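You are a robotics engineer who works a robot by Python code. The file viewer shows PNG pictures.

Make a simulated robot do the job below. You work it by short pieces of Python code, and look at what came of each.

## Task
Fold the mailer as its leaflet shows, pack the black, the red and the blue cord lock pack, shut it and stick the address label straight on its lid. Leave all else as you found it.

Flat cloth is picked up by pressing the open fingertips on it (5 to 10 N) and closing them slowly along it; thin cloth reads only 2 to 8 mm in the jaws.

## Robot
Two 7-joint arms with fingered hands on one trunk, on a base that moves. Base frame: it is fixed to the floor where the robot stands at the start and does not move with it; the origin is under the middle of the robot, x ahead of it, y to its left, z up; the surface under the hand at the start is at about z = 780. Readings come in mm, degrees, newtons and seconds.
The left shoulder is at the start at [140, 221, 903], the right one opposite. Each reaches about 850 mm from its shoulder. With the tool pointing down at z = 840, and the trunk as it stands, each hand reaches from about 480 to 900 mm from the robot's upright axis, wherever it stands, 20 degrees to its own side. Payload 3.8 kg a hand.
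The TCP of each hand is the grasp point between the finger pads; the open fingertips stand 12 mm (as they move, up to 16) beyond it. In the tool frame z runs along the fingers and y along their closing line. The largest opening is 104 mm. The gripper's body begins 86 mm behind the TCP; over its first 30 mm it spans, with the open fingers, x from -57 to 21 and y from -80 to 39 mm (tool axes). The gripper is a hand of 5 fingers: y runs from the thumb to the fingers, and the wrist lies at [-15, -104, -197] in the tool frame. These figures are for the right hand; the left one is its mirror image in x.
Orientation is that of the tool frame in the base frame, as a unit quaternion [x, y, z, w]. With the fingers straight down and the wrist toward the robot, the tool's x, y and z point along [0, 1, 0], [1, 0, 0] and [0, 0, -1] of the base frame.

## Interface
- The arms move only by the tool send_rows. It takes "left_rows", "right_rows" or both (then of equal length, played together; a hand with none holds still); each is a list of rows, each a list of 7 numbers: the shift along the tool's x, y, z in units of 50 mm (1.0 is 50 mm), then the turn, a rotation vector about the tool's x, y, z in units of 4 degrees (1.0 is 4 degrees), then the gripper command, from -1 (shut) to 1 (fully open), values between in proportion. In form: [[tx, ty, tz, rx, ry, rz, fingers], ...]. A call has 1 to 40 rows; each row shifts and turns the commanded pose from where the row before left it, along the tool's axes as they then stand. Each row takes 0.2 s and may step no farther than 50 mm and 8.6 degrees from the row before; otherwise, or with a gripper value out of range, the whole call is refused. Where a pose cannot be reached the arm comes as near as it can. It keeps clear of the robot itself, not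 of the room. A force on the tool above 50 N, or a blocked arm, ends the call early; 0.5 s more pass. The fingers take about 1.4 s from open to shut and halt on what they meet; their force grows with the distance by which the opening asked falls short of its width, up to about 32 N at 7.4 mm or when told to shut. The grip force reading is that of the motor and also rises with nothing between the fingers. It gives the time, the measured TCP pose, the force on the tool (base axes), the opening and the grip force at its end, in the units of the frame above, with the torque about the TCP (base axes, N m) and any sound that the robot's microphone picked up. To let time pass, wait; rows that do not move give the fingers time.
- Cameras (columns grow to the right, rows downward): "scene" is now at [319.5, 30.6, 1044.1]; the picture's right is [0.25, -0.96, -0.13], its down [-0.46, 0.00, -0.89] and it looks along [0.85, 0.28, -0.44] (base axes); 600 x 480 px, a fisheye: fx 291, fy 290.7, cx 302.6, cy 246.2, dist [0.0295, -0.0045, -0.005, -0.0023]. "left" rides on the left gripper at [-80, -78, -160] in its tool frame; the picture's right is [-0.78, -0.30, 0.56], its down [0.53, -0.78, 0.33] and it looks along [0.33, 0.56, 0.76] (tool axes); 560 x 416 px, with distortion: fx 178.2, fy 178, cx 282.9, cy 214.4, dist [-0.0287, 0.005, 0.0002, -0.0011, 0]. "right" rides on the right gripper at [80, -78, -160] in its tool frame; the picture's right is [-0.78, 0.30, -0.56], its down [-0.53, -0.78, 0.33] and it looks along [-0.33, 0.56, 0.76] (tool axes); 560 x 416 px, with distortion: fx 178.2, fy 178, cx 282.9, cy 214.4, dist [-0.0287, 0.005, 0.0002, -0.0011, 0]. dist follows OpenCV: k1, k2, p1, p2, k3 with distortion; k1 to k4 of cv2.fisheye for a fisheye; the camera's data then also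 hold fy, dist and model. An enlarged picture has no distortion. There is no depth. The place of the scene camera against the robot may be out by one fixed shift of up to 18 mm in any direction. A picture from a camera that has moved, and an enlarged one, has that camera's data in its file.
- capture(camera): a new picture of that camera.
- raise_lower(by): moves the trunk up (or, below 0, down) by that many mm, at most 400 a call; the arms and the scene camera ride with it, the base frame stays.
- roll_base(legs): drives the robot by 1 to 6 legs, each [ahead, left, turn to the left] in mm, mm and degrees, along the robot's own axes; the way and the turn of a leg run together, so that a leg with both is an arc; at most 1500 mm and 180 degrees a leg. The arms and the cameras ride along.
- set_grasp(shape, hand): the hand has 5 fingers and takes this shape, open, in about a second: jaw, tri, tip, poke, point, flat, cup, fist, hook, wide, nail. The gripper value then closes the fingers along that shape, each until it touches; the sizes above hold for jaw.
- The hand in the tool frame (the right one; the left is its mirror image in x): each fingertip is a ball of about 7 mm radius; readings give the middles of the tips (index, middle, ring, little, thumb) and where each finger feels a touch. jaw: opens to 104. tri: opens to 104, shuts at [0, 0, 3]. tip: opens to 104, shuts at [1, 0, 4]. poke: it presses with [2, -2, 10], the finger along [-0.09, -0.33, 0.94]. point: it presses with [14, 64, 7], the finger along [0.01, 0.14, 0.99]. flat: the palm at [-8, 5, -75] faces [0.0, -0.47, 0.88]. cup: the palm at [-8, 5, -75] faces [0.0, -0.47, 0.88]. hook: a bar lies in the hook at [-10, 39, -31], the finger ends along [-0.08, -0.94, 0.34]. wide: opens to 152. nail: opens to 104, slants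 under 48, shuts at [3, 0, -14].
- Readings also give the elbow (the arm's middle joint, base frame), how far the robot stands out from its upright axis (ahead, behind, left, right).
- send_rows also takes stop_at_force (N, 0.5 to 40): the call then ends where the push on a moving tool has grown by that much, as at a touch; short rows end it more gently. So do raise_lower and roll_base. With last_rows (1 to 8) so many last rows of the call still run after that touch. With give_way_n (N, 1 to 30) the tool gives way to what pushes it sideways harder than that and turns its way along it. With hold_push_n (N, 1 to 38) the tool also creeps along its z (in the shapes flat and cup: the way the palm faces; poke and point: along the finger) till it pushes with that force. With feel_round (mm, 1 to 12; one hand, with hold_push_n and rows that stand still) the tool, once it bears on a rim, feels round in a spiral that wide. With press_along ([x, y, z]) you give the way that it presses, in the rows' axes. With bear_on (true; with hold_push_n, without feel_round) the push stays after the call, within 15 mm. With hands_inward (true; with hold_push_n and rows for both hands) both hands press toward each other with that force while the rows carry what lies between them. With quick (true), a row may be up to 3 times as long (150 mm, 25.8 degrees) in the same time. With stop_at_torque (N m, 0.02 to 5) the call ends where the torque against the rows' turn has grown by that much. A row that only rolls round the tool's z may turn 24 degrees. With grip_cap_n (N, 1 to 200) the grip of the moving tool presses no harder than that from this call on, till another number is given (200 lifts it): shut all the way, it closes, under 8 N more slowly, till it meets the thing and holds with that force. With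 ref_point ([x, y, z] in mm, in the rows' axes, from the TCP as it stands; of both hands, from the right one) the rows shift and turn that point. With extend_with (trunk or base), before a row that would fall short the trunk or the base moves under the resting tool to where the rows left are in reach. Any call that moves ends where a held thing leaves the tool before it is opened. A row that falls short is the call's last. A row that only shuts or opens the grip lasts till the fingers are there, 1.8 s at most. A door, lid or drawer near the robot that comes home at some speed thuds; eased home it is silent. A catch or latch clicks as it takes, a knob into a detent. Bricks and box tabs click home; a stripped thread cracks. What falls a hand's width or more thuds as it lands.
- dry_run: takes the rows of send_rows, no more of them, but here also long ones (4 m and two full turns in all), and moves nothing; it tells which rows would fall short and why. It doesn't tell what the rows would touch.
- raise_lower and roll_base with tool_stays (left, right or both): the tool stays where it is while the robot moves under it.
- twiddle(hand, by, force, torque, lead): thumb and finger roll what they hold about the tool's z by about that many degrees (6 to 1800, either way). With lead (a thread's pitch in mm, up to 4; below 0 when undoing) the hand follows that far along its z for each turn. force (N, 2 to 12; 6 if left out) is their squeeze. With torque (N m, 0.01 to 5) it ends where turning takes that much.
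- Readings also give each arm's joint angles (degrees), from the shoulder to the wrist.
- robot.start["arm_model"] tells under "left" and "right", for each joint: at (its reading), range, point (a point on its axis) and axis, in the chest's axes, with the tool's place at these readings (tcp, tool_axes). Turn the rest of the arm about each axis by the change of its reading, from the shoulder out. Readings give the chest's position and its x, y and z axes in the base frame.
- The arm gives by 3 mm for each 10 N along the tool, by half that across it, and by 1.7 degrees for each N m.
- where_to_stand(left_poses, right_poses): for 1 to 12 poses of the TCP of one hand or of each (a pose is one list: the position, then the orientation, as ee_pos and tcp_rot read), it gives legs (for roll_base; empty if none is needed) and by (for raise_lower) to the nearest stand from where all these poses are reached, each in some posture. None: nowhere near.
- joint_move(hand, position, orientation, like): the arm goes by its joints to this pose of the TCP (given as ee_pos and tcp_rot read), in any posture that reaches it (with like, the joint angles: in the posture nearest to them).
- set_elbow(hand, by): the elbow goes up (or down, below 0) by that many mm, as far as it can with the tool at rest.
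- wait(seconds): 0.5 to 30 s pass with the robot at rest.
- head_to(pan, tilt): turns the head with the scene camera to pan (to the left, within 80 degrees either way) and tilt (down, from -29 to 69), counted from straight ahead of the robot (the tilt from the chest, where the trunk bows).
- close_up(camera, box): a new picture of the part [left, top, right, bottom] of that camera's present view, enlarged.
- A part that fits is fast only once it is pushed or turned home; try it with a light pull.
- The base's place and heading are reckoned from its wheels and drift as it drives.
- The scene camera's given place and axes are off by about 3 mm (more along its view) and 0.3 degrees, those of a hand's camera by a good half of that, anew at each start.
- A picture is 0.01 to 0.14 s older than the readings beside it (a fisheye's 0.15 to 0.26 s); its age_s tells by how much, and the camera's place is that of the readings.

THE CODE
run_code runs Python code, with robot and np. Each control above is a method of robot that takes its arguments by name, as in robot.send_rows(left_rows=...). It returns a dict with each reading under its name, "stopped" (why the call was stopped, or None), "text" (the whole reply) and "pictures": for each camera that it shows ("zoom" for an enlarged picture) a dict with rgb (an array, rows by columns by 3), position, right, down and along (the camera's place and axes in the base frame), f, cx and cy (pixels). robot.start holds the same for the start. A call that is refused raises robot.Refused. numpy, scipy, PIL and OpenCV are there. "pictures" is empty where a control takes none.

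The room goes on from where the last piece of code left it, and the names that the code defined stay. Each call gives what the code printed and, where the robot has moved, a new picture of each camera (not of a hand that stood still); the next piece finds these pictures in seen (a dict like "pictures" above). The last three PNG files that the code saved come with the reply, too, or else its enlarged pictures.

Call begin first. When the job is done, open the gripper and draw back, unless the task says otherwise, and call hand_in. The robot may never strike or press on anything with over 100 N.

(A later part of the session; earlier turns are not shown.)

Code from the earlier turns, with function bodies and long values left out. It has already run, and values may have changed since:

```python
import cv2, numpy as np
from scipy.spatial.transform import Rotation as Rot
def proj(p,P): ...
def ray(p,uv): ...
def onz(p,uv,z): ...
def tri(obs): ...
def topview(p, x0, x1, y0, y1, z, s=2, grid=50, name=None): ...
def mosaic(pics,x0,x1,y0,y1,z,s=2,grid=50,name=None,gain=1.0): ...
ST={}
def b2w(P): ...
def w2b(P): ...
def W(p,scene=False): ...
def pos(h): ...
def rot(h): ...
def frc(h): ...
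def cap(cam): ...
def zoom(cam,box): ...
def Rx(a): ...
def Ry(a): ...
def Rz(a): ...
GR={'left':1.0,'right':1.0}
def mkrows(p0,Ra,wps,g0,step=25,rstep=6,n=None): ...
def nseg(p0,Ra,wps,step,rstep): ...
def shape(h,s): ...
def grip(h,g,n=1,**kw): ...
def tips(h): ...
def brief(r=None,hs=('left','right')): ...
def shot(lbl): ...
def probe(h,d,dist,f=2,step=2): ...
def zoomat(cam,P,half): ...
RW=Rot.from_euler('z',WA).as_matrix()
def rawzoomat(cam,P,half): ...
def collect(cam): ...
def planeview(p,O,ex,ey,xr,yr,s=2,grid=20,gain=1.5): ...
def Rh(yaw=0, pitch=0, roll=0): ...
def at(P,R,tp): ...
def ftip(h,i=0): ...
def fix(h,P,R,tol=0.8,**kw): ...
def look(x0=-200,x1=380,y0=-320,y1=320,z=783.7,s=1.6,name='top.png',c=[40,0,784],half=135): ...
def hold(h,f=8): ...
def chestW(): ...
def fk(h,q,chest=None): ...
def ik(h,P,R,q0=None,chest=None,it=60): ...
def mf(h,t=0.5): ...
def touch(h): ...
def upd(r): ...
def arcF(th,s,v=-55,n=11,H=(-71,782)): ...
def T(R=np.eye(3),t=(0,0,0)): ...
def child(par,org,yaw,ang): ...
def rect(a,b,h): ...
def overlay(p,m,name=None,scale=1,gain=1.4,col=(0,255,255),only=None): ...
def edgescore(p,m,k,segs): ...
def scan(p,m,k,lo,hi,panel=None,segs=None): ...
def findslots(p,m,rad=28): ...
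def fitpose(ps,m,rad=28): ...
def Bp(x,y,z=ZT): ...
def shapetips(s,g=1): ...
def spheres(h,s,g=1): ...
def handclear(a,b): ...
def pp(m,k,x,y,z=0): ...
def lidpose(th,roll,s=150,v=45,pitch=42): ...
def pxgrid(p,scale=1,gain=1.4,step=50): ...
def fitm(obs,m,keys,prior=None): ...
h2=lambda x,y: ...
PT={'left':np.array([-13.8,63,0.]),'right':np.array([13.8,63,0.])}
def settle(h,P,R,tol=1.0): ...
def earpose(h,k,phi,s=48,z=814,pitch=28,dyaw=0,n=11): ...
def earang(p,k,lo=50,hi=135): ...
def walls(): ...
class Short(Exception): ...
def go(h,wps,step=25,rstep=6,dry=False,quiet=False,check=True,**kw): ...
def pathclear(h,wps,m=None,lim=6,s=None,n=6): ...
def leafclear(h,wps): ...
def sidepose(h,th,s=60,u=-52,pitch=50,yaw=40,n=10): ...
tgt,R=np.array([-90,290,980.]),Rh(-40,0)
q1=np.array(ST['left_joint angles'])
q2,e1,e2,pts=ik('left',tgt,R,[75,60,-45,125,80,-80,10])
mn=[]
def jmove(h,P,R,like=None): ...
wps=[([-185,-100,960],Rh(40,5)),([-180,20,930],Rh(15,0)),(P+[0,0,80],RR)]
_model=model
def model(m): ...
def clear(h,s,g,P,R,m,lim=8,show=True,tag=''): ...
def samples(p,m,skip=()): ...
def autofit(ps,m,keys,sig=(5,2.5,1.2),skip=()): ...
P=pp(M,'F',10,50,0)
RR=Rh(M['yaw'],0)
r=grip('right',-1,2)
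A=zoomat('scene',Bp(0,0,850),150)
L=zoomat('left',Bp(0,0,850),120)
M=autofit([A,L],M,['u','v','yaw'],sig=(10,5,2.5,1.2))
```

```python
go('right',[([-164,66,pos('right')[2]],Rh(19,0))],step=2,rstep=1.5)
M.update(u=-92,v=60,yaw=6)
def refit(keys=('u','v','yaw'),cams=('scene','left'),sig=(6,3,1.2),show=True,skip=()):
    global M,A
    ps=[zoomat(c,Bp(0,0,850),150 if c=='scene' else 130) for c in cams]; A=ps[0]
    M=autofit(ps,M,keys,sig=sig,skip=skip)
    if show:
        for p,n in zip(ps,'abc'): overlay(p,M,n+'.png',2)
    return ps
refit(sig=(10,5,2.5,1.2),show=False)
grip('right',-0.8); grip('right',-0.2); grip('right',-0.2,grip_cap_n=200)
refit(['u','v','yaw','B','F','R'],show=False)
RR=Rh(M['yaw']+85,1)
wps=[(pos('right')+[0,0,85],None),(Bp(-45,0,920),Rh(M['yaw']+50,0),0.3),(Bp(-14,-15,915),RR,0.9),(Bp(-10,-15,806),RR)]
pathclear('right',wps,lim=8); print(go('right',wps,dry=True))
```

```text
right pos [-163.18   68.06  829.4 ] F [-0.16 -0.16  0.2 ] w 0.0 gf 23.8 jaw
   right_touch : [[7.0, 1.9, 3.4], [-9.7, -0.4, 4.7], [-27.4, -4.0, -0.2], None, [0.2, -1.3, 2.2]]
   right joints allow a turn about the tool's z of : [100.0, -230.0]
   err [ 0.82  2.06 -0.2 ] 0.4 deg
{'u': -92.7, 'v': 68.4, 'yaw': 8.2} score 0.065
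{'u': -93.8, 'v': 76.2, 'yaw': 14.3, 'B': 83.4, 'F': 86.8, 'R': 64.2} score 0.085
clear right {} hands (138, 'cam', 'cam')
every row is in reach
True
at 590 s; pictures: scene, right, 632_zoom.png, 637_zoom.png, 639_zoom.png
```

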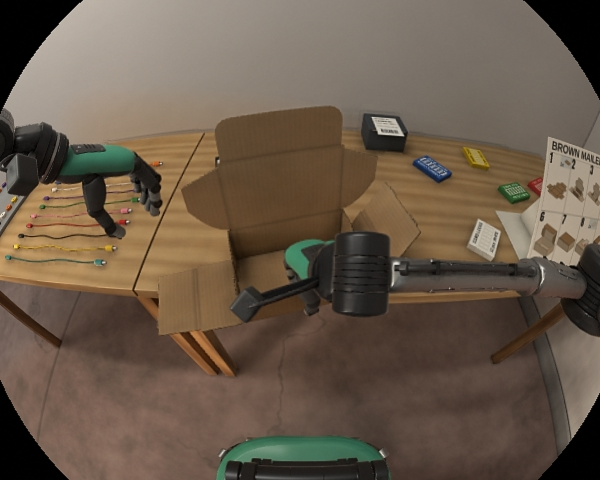

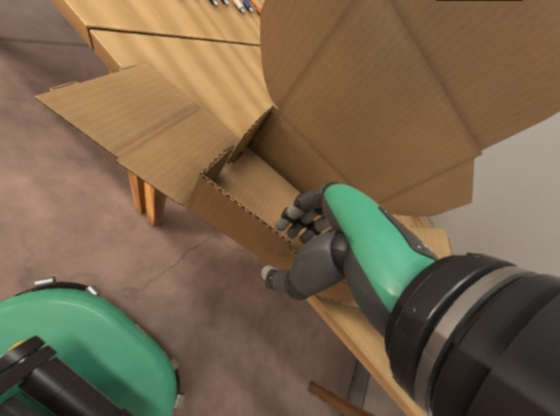

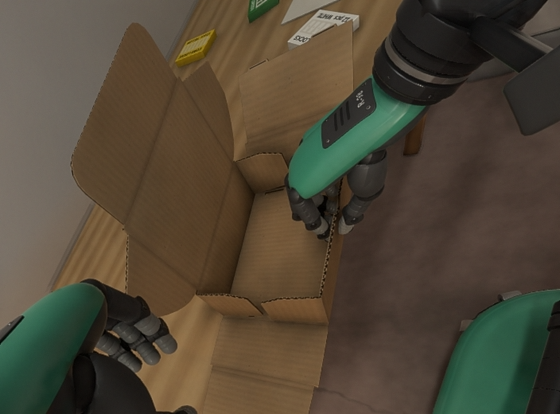

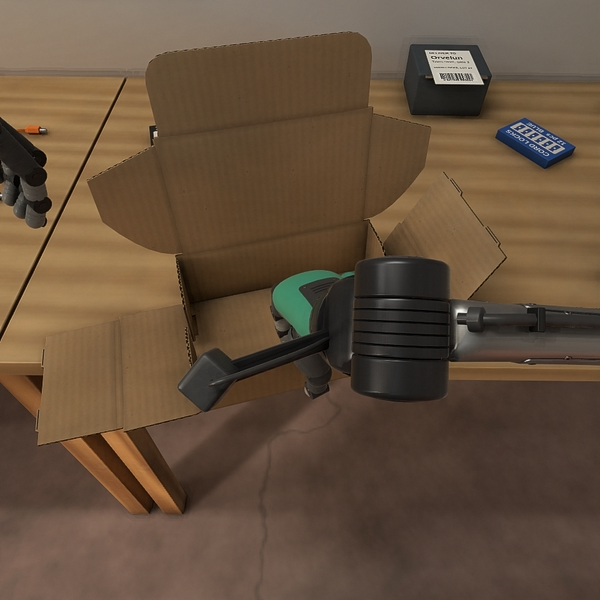

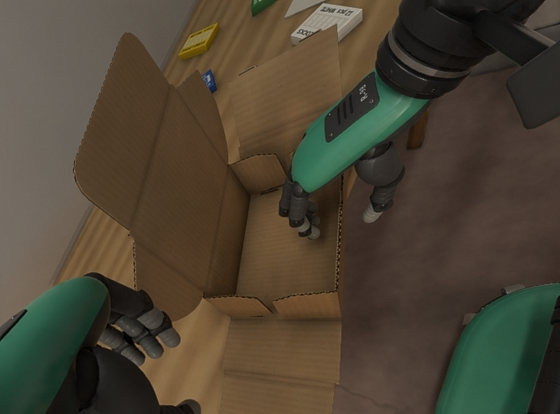

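```python
go('right',wps[:3],step=20,quiet=True); settle('right',wps[2][0],RR); go('right',wps[3:],step=12,quiet=True,stop_at_force=4); probe('right',[0,0,-1],20,f=3); hold('right',14); print(touch('right'),b2w(ST['right_elbow']))
shape('left','point')
refit(['u','v','yaw','B','F','R'],show=False)
P,R=sidepose('left',-12,pitch=58,yaw=50,s=58,u=-45)
wps=[at(Bp(-100,230,900),Rh(M['yaw']-65,15),PT['left']),at(Bp(-105,185,800),Rh(M['yaw']-55,38),PT['left']),at(Bp(-95,170,760),R,PT['left']),(P,R)]
w=pathclear('left',wps,lim=6)
arc=[(0,58,50),(10,57,50),(20,55,52),(35,50,54),(50,44,58),(65,38,62),(78,35,66),(93,35,68)]
print(go('left',wps+[sidepose('left',th,pitch=pi,yaw=ya,s=58,u=-45) for th,pi,ya in arc],dry=True))
```

```text
STOPPED stopped in row 9 (right hand): the force on the tool changed by as much as was asked; the commanded pose now lies on the row's line, as far along as the tool got
probe stopped in row 9 (right hand): the force on the tool changed by as much as was asked; the commanded pose now lies on the row's line, as far along as the tool got pos [-98.79  58.87 794.2 ] F [-0.22 -0.66  1.5 ] tip [-113.54  113.38  791.07]
right pos [-99.8   60.89 793.4 ] F [-0.12 -2.59 15.6 ] w 93.2 gf 0.1 jaw
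   left_mean force : [-0.28, 0.32, -0.24]
   right_mean force : [0.29, -1.52, 10.61]
   right_still pressing with : 14
   right_touch : [None, [-9.1, 58.5, 11.1], None, None, [2.8, -60.5, 9.4]]
   right joints allow a turn about the tool's z of : [200.0, -130.0]
[None, [-100.0, 120.4, 783.8], None, None, [-93.0, 1.0, 782.5]] [-284.67 -288.94  999.4 ]
{'u': -94.5, 'v': 76.2, 'yaw': 14.5, 'B': 82.6, 'F': 89.5, 'R': 64.5} score 0.083
clear left {'L': (4, 'idxP-', np.float64(4.0)), 'L1': (1, 'idxP-', np.float64(4.0)), 'L2': (-1, 'ringP-', np.float64(4.0))} hands (117, 'idxT', 'idxT')
left hand would fall short: row 6, 7, 13, 14, 15, 16, 17, 18, 19, 20 (row 6: joint 4 at its end (1 is at the shoulder); short by 13.0 mm and 1.0 degrees; another posture of the arm reaches the last pose; with extend_with the robot looks for a place from which the rows are in reach)
False
at 605 s; pictures: scene, right, left, 652_zoom.png, 654_zoom.png
```

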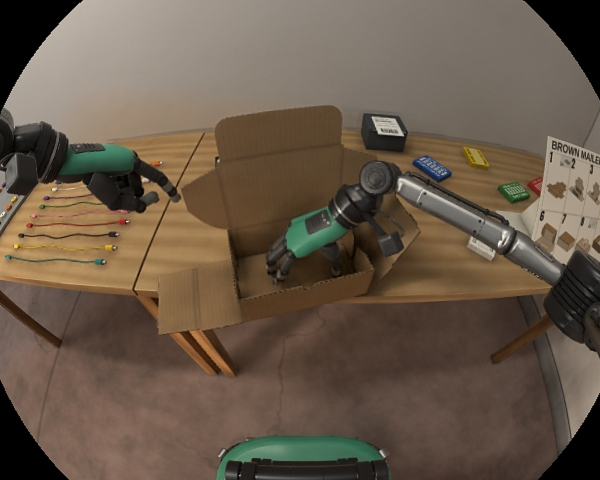

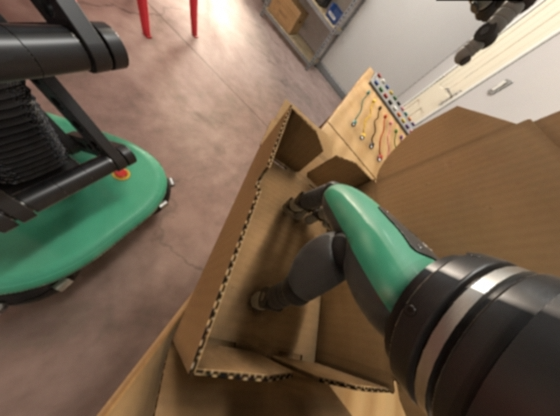

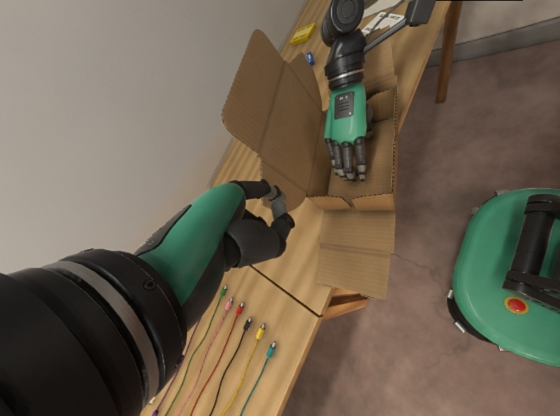

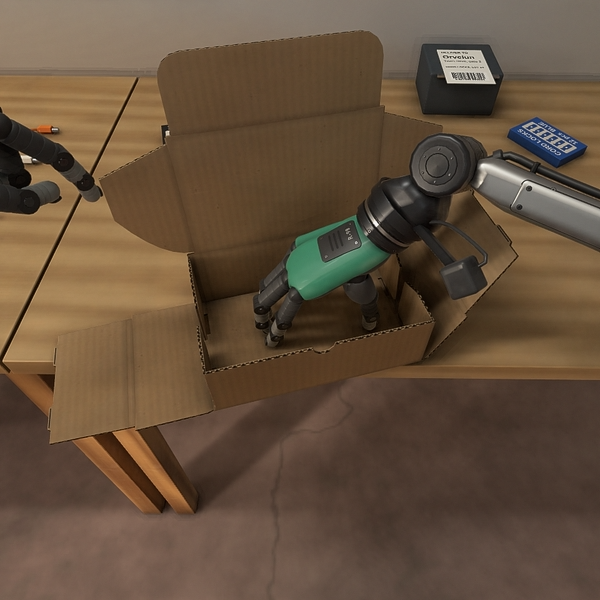

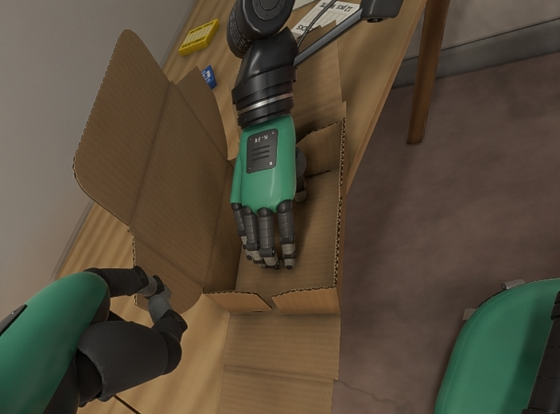

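```python
P,R=sidepose('left',-14,pitch=60,yaw=46,s=58,u=-52)
wps=[at(Bp(-30,290,900),Rh(M['yaw']-80,15),PT['left']),at(Bp(-110,270,830),Rh(M['yaw']-75,35),PT['left']),at(Bp(-120,220,785),Rh(M['yaw']-62,48),PT['left']),at(Bp(-100,170,758),R,PT['left']),(P,R)]
w=pathclear('left',wps,lim=6)
arc=[(0,59,46),(10,57,47),(20,55,50),(35,50,56),(50,44,64),(65,38,70),(78,35,74),(93,35,76)]
arcw=[sidepose('left',th,pitch=pi,yaw=ya,s=57,u=-50) for th,pi,ya in arc]
ok=go('left',wps+arcw,dry=True)
if ok:
    go('left',wps,step=18,quiet=True); settle('left',P,R); print(tips('left')[0],frc('left'),ST['left_joint angles'])
    go('left',arcw[:6],step=4,rstep=3,stop_at_force=9); print(touch('left'),mf('left'))
    M['L']=63; refit(['u','v','yaw','L'],cams=('scene',))
```

```text
clear left {} hands (118, 'idxT', 'idxT')
every row is in reach
[-185.71  226.44  755.04] [-0.35 -0.1   0.7 ] [-26.7, 4.7, 12.7, 102.4, 131.7, -52.0, -126.0]
left pos [-195.48  255.12  789.9 ] F [-0.06  1.39 -0.9 ] w 96.1 gf 0.1 point
   left_touch : [[-18.1, 68.3, 5.8], None, None, None, None]
   right_still pressing with : 14
   right_touch : [None, [-8.6, 59.3, 12.0], None, None, [2.3, -60.9, 8.8]]
   left joints allow a turn about the tool's z of : [170.0, -70.0]
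   err [ 0.51  2.18 -0.45] 0.4 deg
[[-177.7, 197.7, 827.4], None, None, None, None] [-0.31  1.56 -1.46]
{'u': -93.6, 'v': 77.1, 'yaw': 14.1, 'L': 62.9} score 0.108
at 620 s; pictures: scene, left, a.png
```

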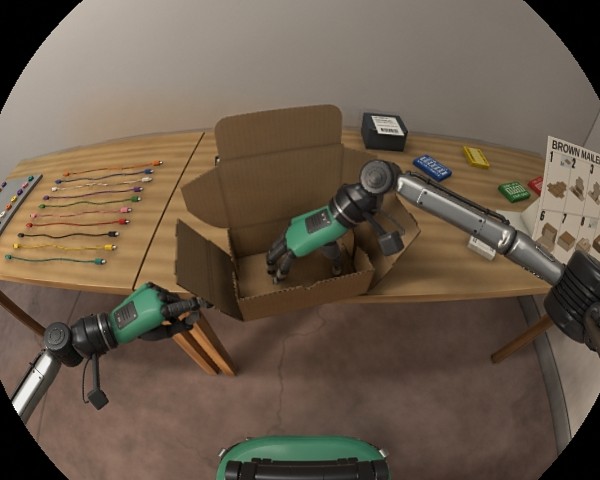

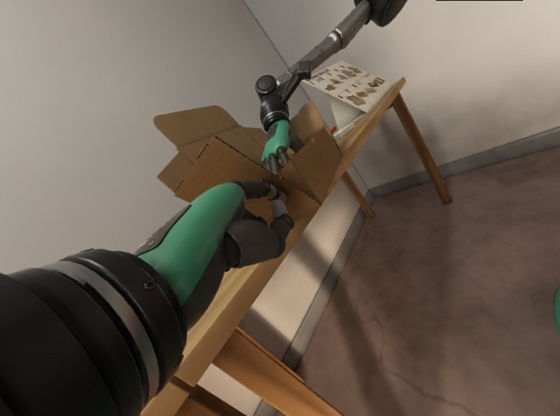

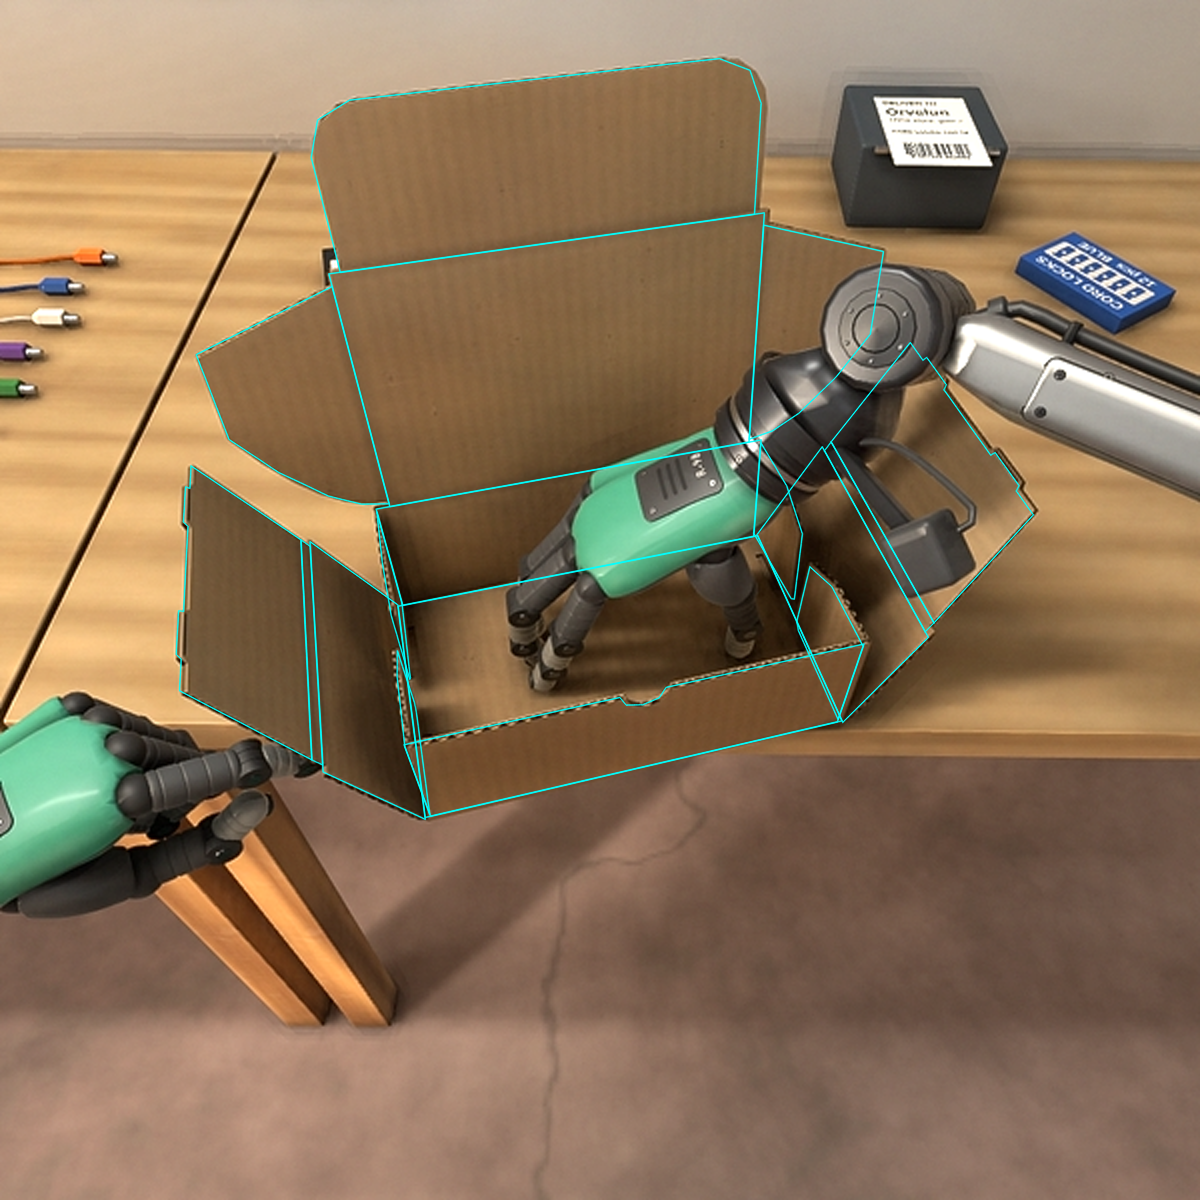

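```python
go('left',[sidepose('left',th,pitch=pi,yaw=ya,s=56,u=-35) for th,pi,ya in [(78,35,74),(92,35,78)]],step=3,rstep=3,stop_at_force=5); print(touch('left'),mf('left',4))
go('left',[sidepose('left',th,pitch=35,yaw=78,s=56,u=-35,n=n) for th,n in [(75,10),(55,14),(55,60)]],step=8,quiet=True)
M['L']=66; refit(['u','v','yaw','L','B','F','R'],cams=('scene',),show=False)
def gof(a): return float(np.clip((a-7)/26-1,-1,1))
def rollpose(h,phi,th=90,s=55,pitch=25,thumb=None,a=None,u=-15,n=10):
    sv=1 if h=='left' else -1; t=np.radians(th); f1=np.radians(min(phi,90)); f=np.radians(phi)
    H=75*np.array([np.cos(t),np.sin(t)])+6.5*np.array([np.cos(t+f1),np.sin(t+f1)])
    tip=H+s*np.array([np.cos(t+f),np.sin(t+f)])+n*np.array([np.sin(t+f),-np.cos(t+f)])
    if thumb is not None: a=(thumb-tip[0])/np.cos(np.radians(pitch))/2
    R=Rh(M['yaw']-90*sv,pitch); P,_=at(Bp(u,sv*(112+tip[0]),781.7+tip[1]),R,[0,a,3.5]); return (P,R,gof(a))
def rollm(h,phi,th=90):
    k='L' if h=='left' else 'R'; return {**M,k:th,k+'1':min(phi,90),k+'2':max(phi-90,0)}
ROLL=[dict(phi=0,th=55,a=45,s=50),dict(phi=0,th=70,a=45,s=50),dict(phi=0,th=88,a=45,s=50),dict(phi=20,a=45,s=50),dict(phi=45,a=45,s=50),dict(phi=70,a=42,s=50),dict(phi=90,thumb=13,s=50),dict(phi=105,thumb=10,s=50,pitch=22),
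      dict(phi=120,thumb=9.5,s=50,pitch=17),dict(phi=135,thumb=9.5,s=49,pitch=11),dict(phi=150,thumb=9.5,s=47,pitch=6,n=9),dict(phi=165,thumb=9.5,s=45,pitch=2,n=9),dict(phi=178,thumb=9.5,s=44,pitch=0,n=9)]
RR=Rh(M['yaw']+85,0); PH=Bp(-12,-44,793)
clear('right','jaw',gof(36),PH,RR,M,15,tag='hold')
for d in ROLL:
    P,R,g=rollpose('left',**d); m=rollm('left',d['phi'],d.get('th',90))
    clear('left','jaw',g,P,R,m,7,tag=f"{d['phi']} g{g:.2f} {handclear(('jaw',g,P,R),('jaw',gof(36),PH,RR))[0]} Rhand-L2 {clear('right','jaw',gof(36),PH,RR,m,show=False)['L2'][0]:.0f} |")
```

```text
left pos [-169.35  238.63  804.4 ] F [-0.57  4.93  1.1 ] w 96.1 gf 0.1 point
   left_touch : [[-18.1, 66.9, 5.8], None, None, None, None]
   right_still pressing with : 14
   right_touch : [None, [-8.6, 57.5, 11.9], None, None, [3.5, -62.1, 7.2]]
   left joints allow a turn about the tool's z of : [150.0, -40.0]
   err [-2.25  1.22  2.52] 0.4 deg
[[-160.4, 178.6, 838.4], None, None, None, None] [ 0.07  5.28 -0.34]
{'u': -92.2, 'v': 76.9, 'yaw': 14.5, 'L': 63.8, 'B': 82.6, 'F': 88.0, 'R': 62.8} score 0.112
hold table:midT 2 base:midT+ -2 FR:thB+ 11
0 g0.46 186 Rhand-L2 149 | L2:idxM- -6
0 g0.46 164 Rhand-L2 132 | L2:idxM- 0
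0 g0.46 128 Rhand-L2 109 | L2:midT- 1
20 g0.46 104 Rhand-L2 101 | L2:midT- 1
45 g0.46 80 Rhand-L2 68 | L2:midT- 0
70 g0.35 59 Rhand-L2 40 | L2:midT- 0
90 g0.21 48 Rhand-L2 28 | FL:thT- 7 L:thT- 4 L2:midT- 0
105 g0.13 43 Rhand-L2 25 | FL:thT- 4 L:thT- 1 L2:midT- 0
120 g0.02 41 Rhand-L2 30 | FL:thT- 3 L:thT- 1 L2:midT- 0
135 g-0.14 45 Rhand-L2 45 | FL:thT- 3 L:thT- 0 L2:midT- 0
150 g-0.35 50 Rhand-L2 63 | FL:thT- 3 L:thT- 0 L2:midT- -1
165 g-0.57 55 Rhand-L2 81 | FL:thT- 3 L:thT- 0 L2:midT- -1
178 g-0.76 62 Rhand-L2 91 | FL:thT- 3 BL:ringT+ 5 L:thT- 0 L1:litM+ 7 L2:midT- -1
at 630 s; pictures: scene, left, 674_zoom.png
```

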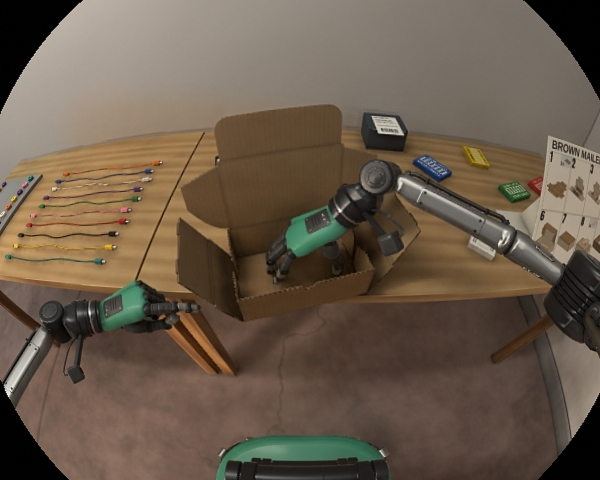

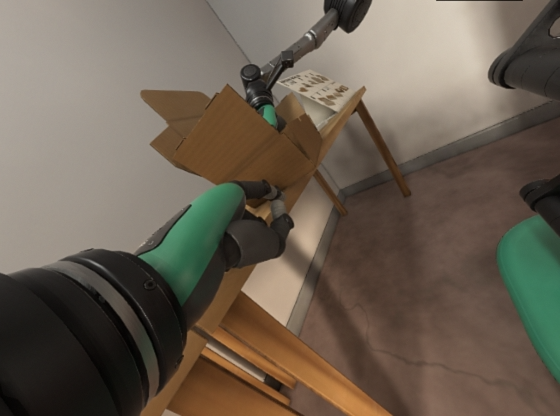

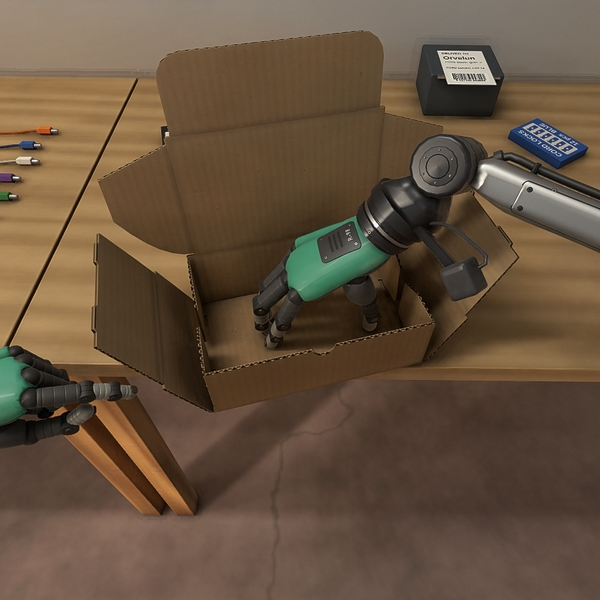

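```python
RR=Rh(M['yaw']+85,1)
go('right',[(pos('right')+[0,0,14],None),(Bp(-12,-22,808),RR,gof(38))],step=8,quiet=True); grip('right',gof(38),2)
go('right',[(Bp(-12,-38,806),RR)],step=8,quiet=True); probe('right',[0,0,-1],20,f=3); hold('right',16); print(touch('right'))
P,R,g=rollpose('left',phi=0,th=48,a=45,s=50,pitch=32)
go('left',[(pos('left')+Rz(M['yaw'])@[0,30,50],None)],quiet=True)
shape('left','jaw'); grip('left',g,2)
wps=[(P+Rz(M['yaw'])@[0,25,0],R),(P,R)]
pathclear('left',wps,lim=6)
ROLL[0]=dict(phi=0,th=58,a=45,s=50,pitch=32); ROLL[1]['pitch']=30
print(go('left',wps+[rollpose('left',**d) for d in ROLL],dry=True))
go('left',wps,step=15,quiet=True); settle('left',P,R); print(ST['left_joint angles'])
refit(['u','v','yaw','L','B','F','R'],cams=('scene',));
```

```text
STOPPED stopped in row 8 (right hand): the force on the tool changed by as much as was asked; the commanded pose now lies on the row's line, as far along as the tool got
probe stopped in row 8 (right hand): the force on the tool changed by as much as was asked; the commanded pose now lies on the row's line, as far along as the tool got pos [-94.79  37.3  794.8 ] F [0.22 0.66 0.6 ] tip [-106.45   73.54  791.18]
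right pos [-94.51  39.74 793.2 ] F [ 0.16 -2.06 15.9 ] w 61.5 gf 0.1 jaw
   left_mean force : [0.02, 0.07, 0.32]
   right_mean force : [0.09, -0.96, 12.46]
   right_still pressing with : 16
   right_touch : [[9.9, 41.4, 12.4], [-7.5, 37.7, 11.9], None, None, [3.9, -44.7, 11.2]]
   right joints allow a turn about the tool's z of : [200.0, -130.0]
[[-110.9, 79.1, 781.1], [-93.1, 78.3, 781.7], None, None, [-91.1, -4.9, 781.6]]
clear left {} hands (186, 'midT', 'idxP')
every row is in reach
True
[-7.0, 67.1, 6.2, 107.2, 134.2, -62.3, -84.1]
{'u': -93.4, 'v': 76.8, 'yaw': 14.6, 'L': 64.8, 'B': 82.1, 'F': 89.0, 'R': 62.4} score 0.113
at 644 s; pictures: scene, right, left, a.png
```

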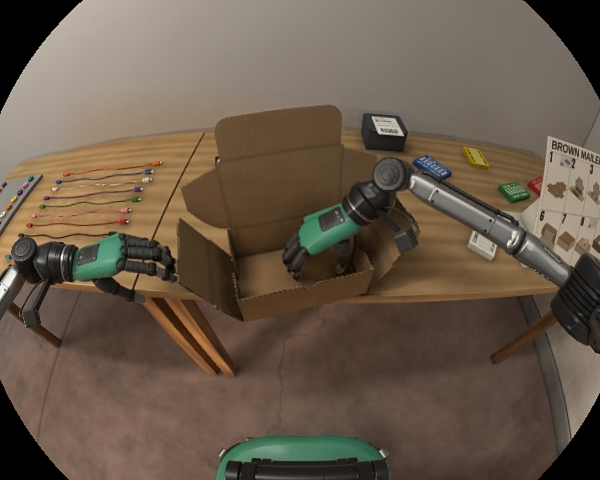

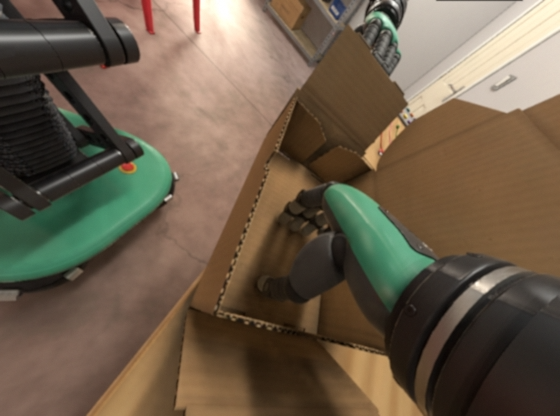

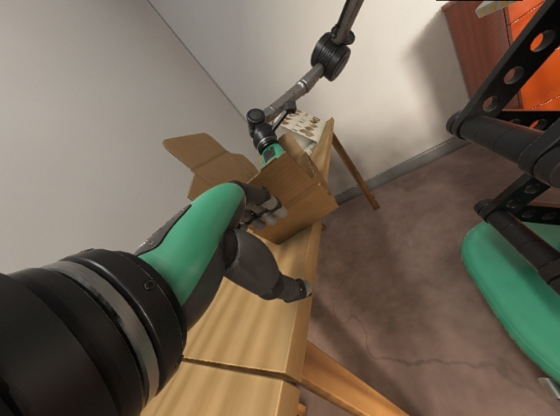

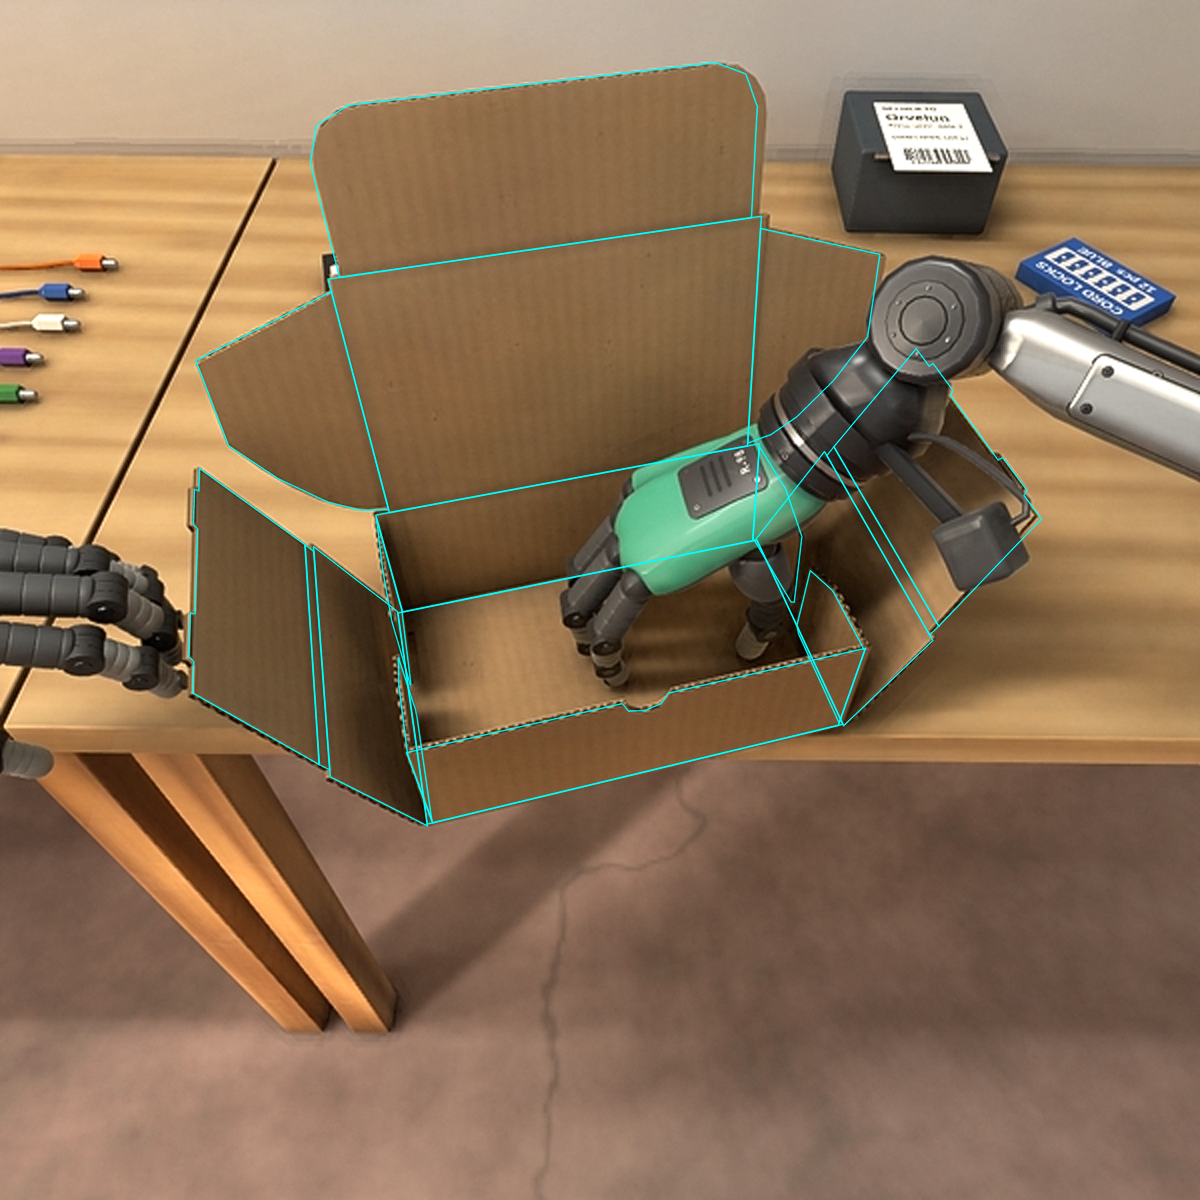

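```python
go('left',[rollpose('left',**d) for d in ROLL[:5]],step=4,rstep=3,stop_at_force=9); print(touch('left'),mf('left'))
overlay(zoomat('scene',Bp(0,60,850),120),rollm('left',45),'b.png',2)
go('left',[rollpose('left',**d) for d in ROLL[5:7]],step=4,rstep=3,stop_at_force=9); print(touch('left'),mf('left'))
overlay(zoomat('scene',Bp(0,60,850),120),rollm('left',90),'a.png',2); overlay(cap('right'),rollm('left',90),'c.png',2);
```

```text
left pos [-137.03  190.04  889.2 ] F [-1.08  1.83  0.6 ] w 76.4 gf 0.0 jaw
   left_touch : [[-11.3, 49.8, 10.4], None, None, None, None]
   right_still pressing with : 16
   right_touch : [None, [-7.1, 36.4, 11.5], None, None, [4.6, -42.8, 10.6]]
   left joints allow a turn about the tool's z of : [150.0, -30.0]
   err [ 1.48 -0.44  1.32] 0.2 deg
[[-135.3, 139.3, 900.8], None, None, None, None] [-0.65  2.06  0.85]
left pos [-130.44  160.77  853.7 ] F [-1.01  0.44  1.7 ] w 62.5 gf 0.0 jaw
   left_touch : [None, [10.9, 38.0, 11.8], None, None, None]
   right_still pressing with : 16
   right_touch : [[10.2, 41.7, 12.0], [-8.6, 37.5, 11.8], None, None, [3.0, -43.9, 10.9]]
   left joints allow a turn about the tool's z of : [160.0, -130.0]
   err [ 0.6  -1.02  0.03] 0.1 deg
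[None, [-109.9, 125.4, 859.0], None, None, None] [-0.74  0.5   1.43]
at 657 s; pictures: scene, left, b.png, a.png, c.png
```

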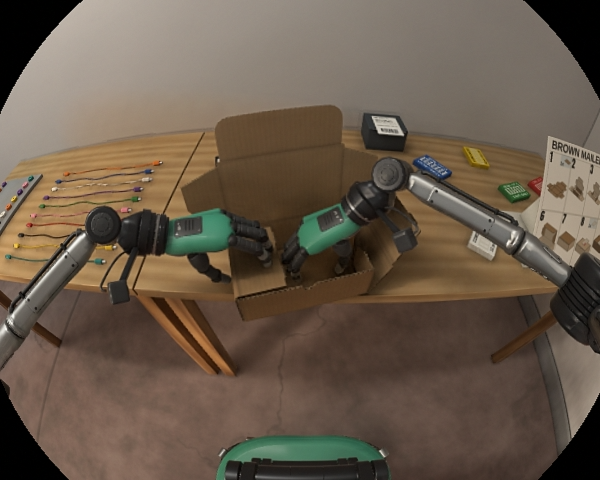

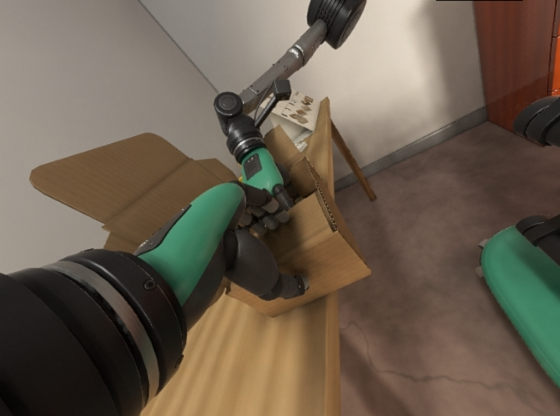

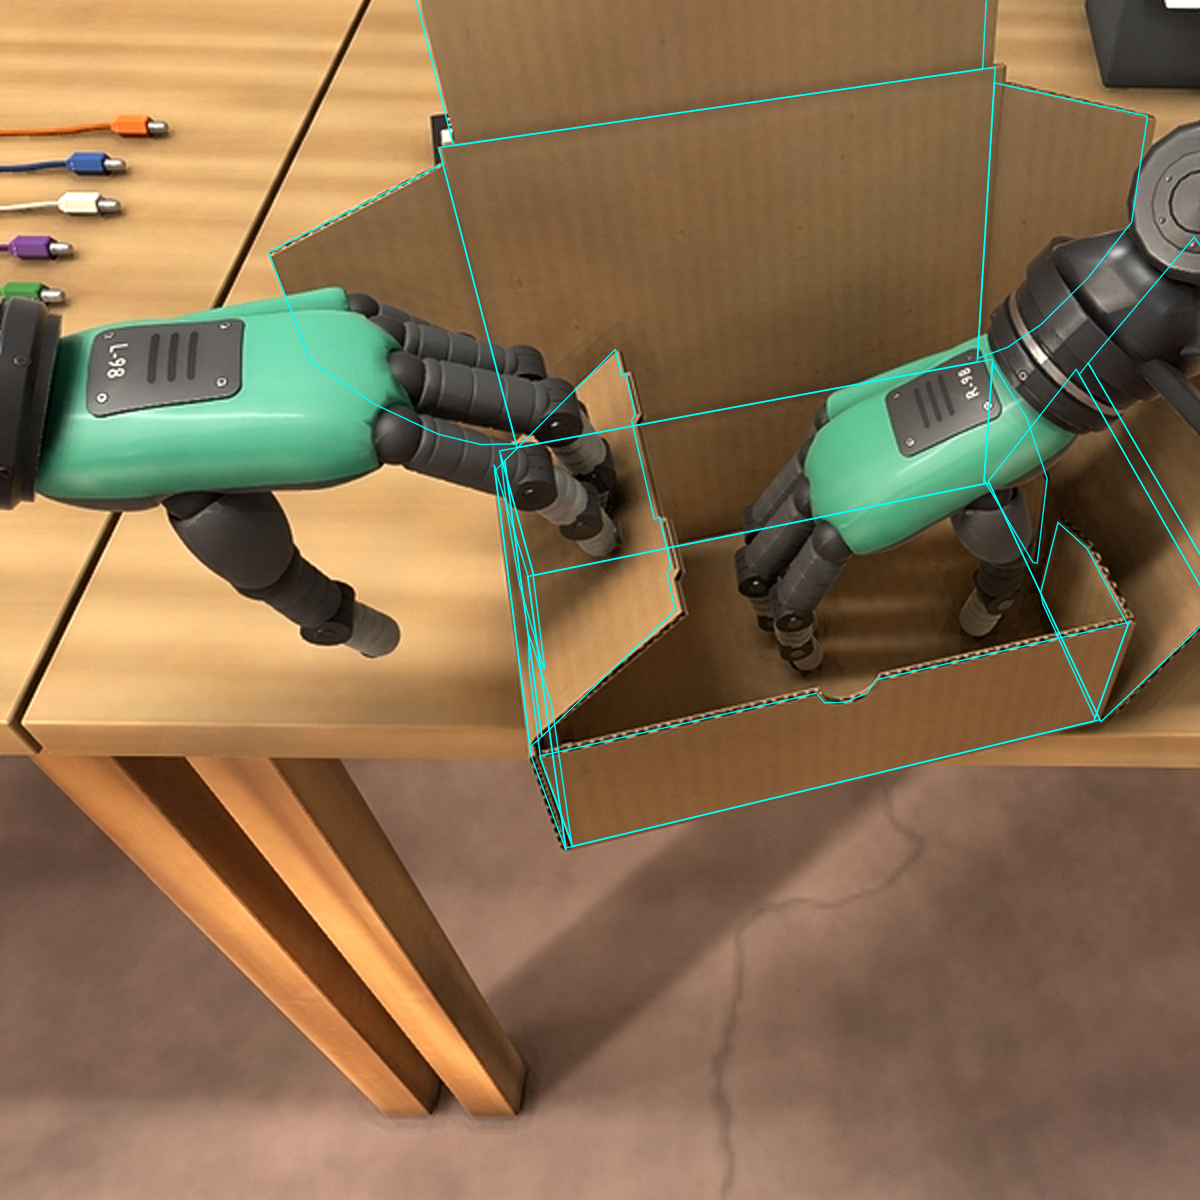

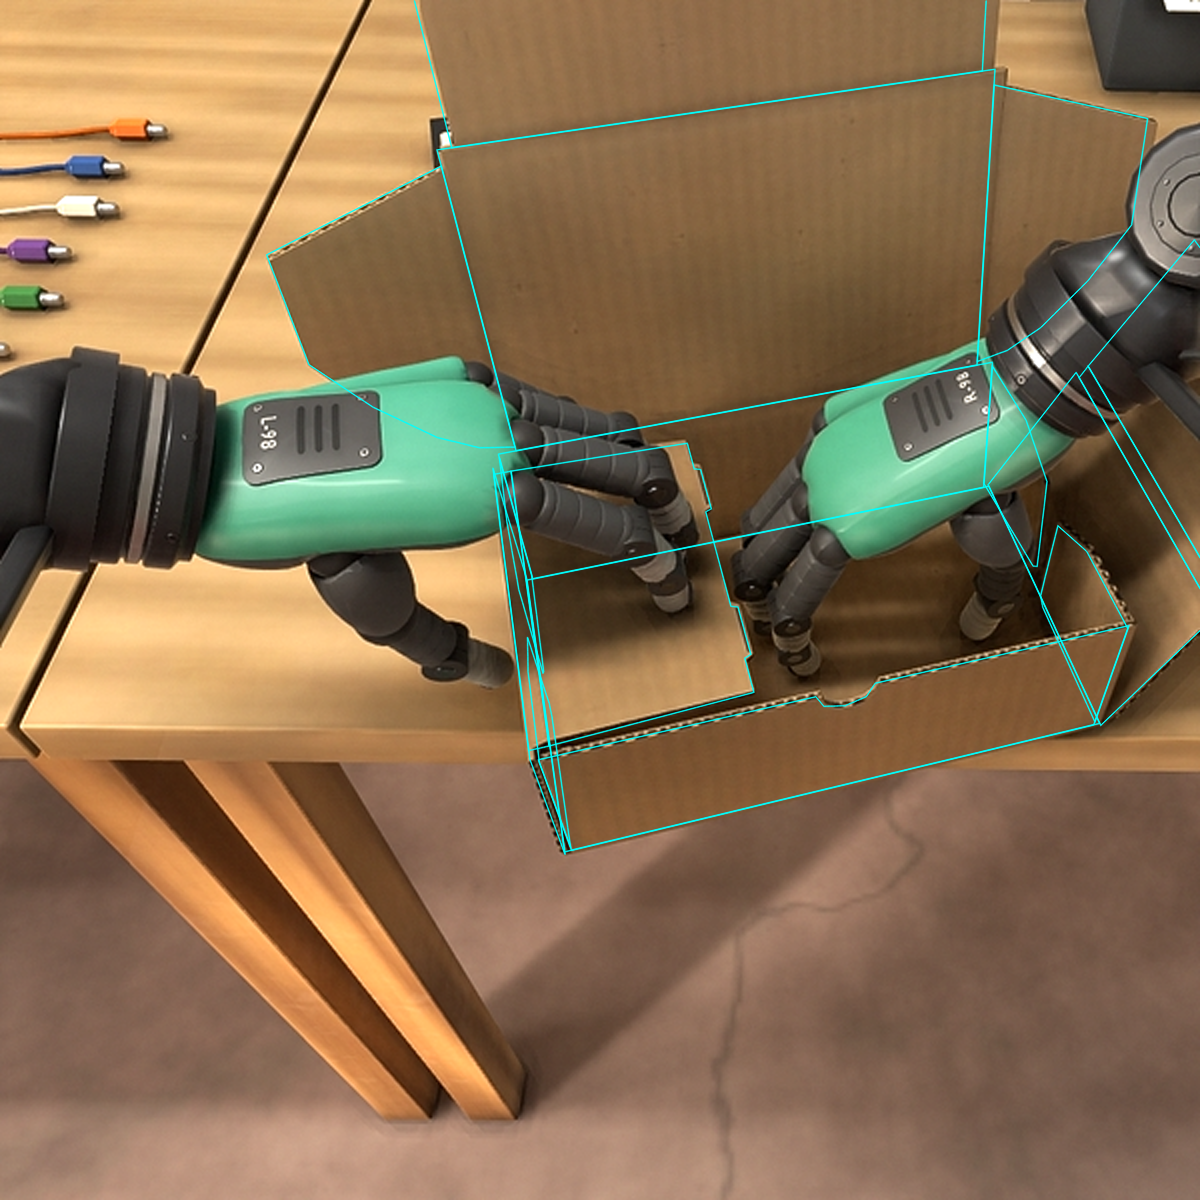

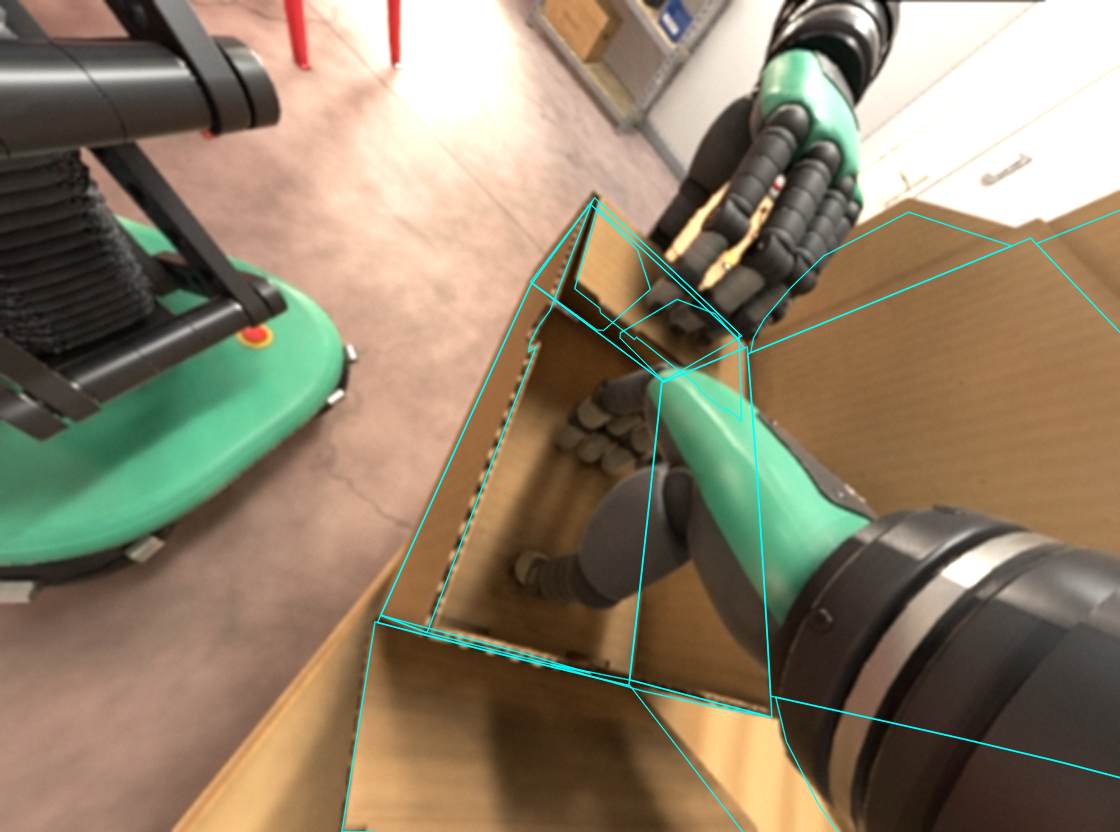

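```python
r=go('left',[rollpose('left',**d) for d in ROLL[7:11]],step=3,rstep=2.5,stop_at_force=10); print(touch('left'),mf('left'),ST['left_fingertips'])
overlay(zoomat('scene',Bp(0,60,830),100),rollm('left',150),'a.png',2); overlay(zoomat('right',Bp(0,80,830),80),rollm('left',150),'c.png',2);
```

```text
left pos [-135.38  168.42  821.6 ] F [-0.13  4.68  2.7 ] w 36.1 gf 12.1 jaw
   left_touch : [[-6.3, 18.6, 5.8], None, None, None, [0.4, -16.0, 3.0]]
   right_still pressing with : 16
   right_touch : [None, [-6.8, 37.2, 12.5], None, None, [3.8, -43.7, 11.1]]
   left joints allow a turn about the tool's z of : [160.0, -110.0]
   err [-2.7   0.35  0.11] 0.4 deg
[[-136.6, 148.3, 817.8], None, None, None, [-139.0, 183.6, 817.0]] [-0.41  5.77  2.82] [[-5.7, 20.0, 2.8], [11.1, 20.9, 2.9], [28.7, 19.9, 0.3], [42.8, 22.4, -12.5], [1.5, -20.2, 2.2]]
at 661 s; pictures: scene, left, a.png, c.png
```

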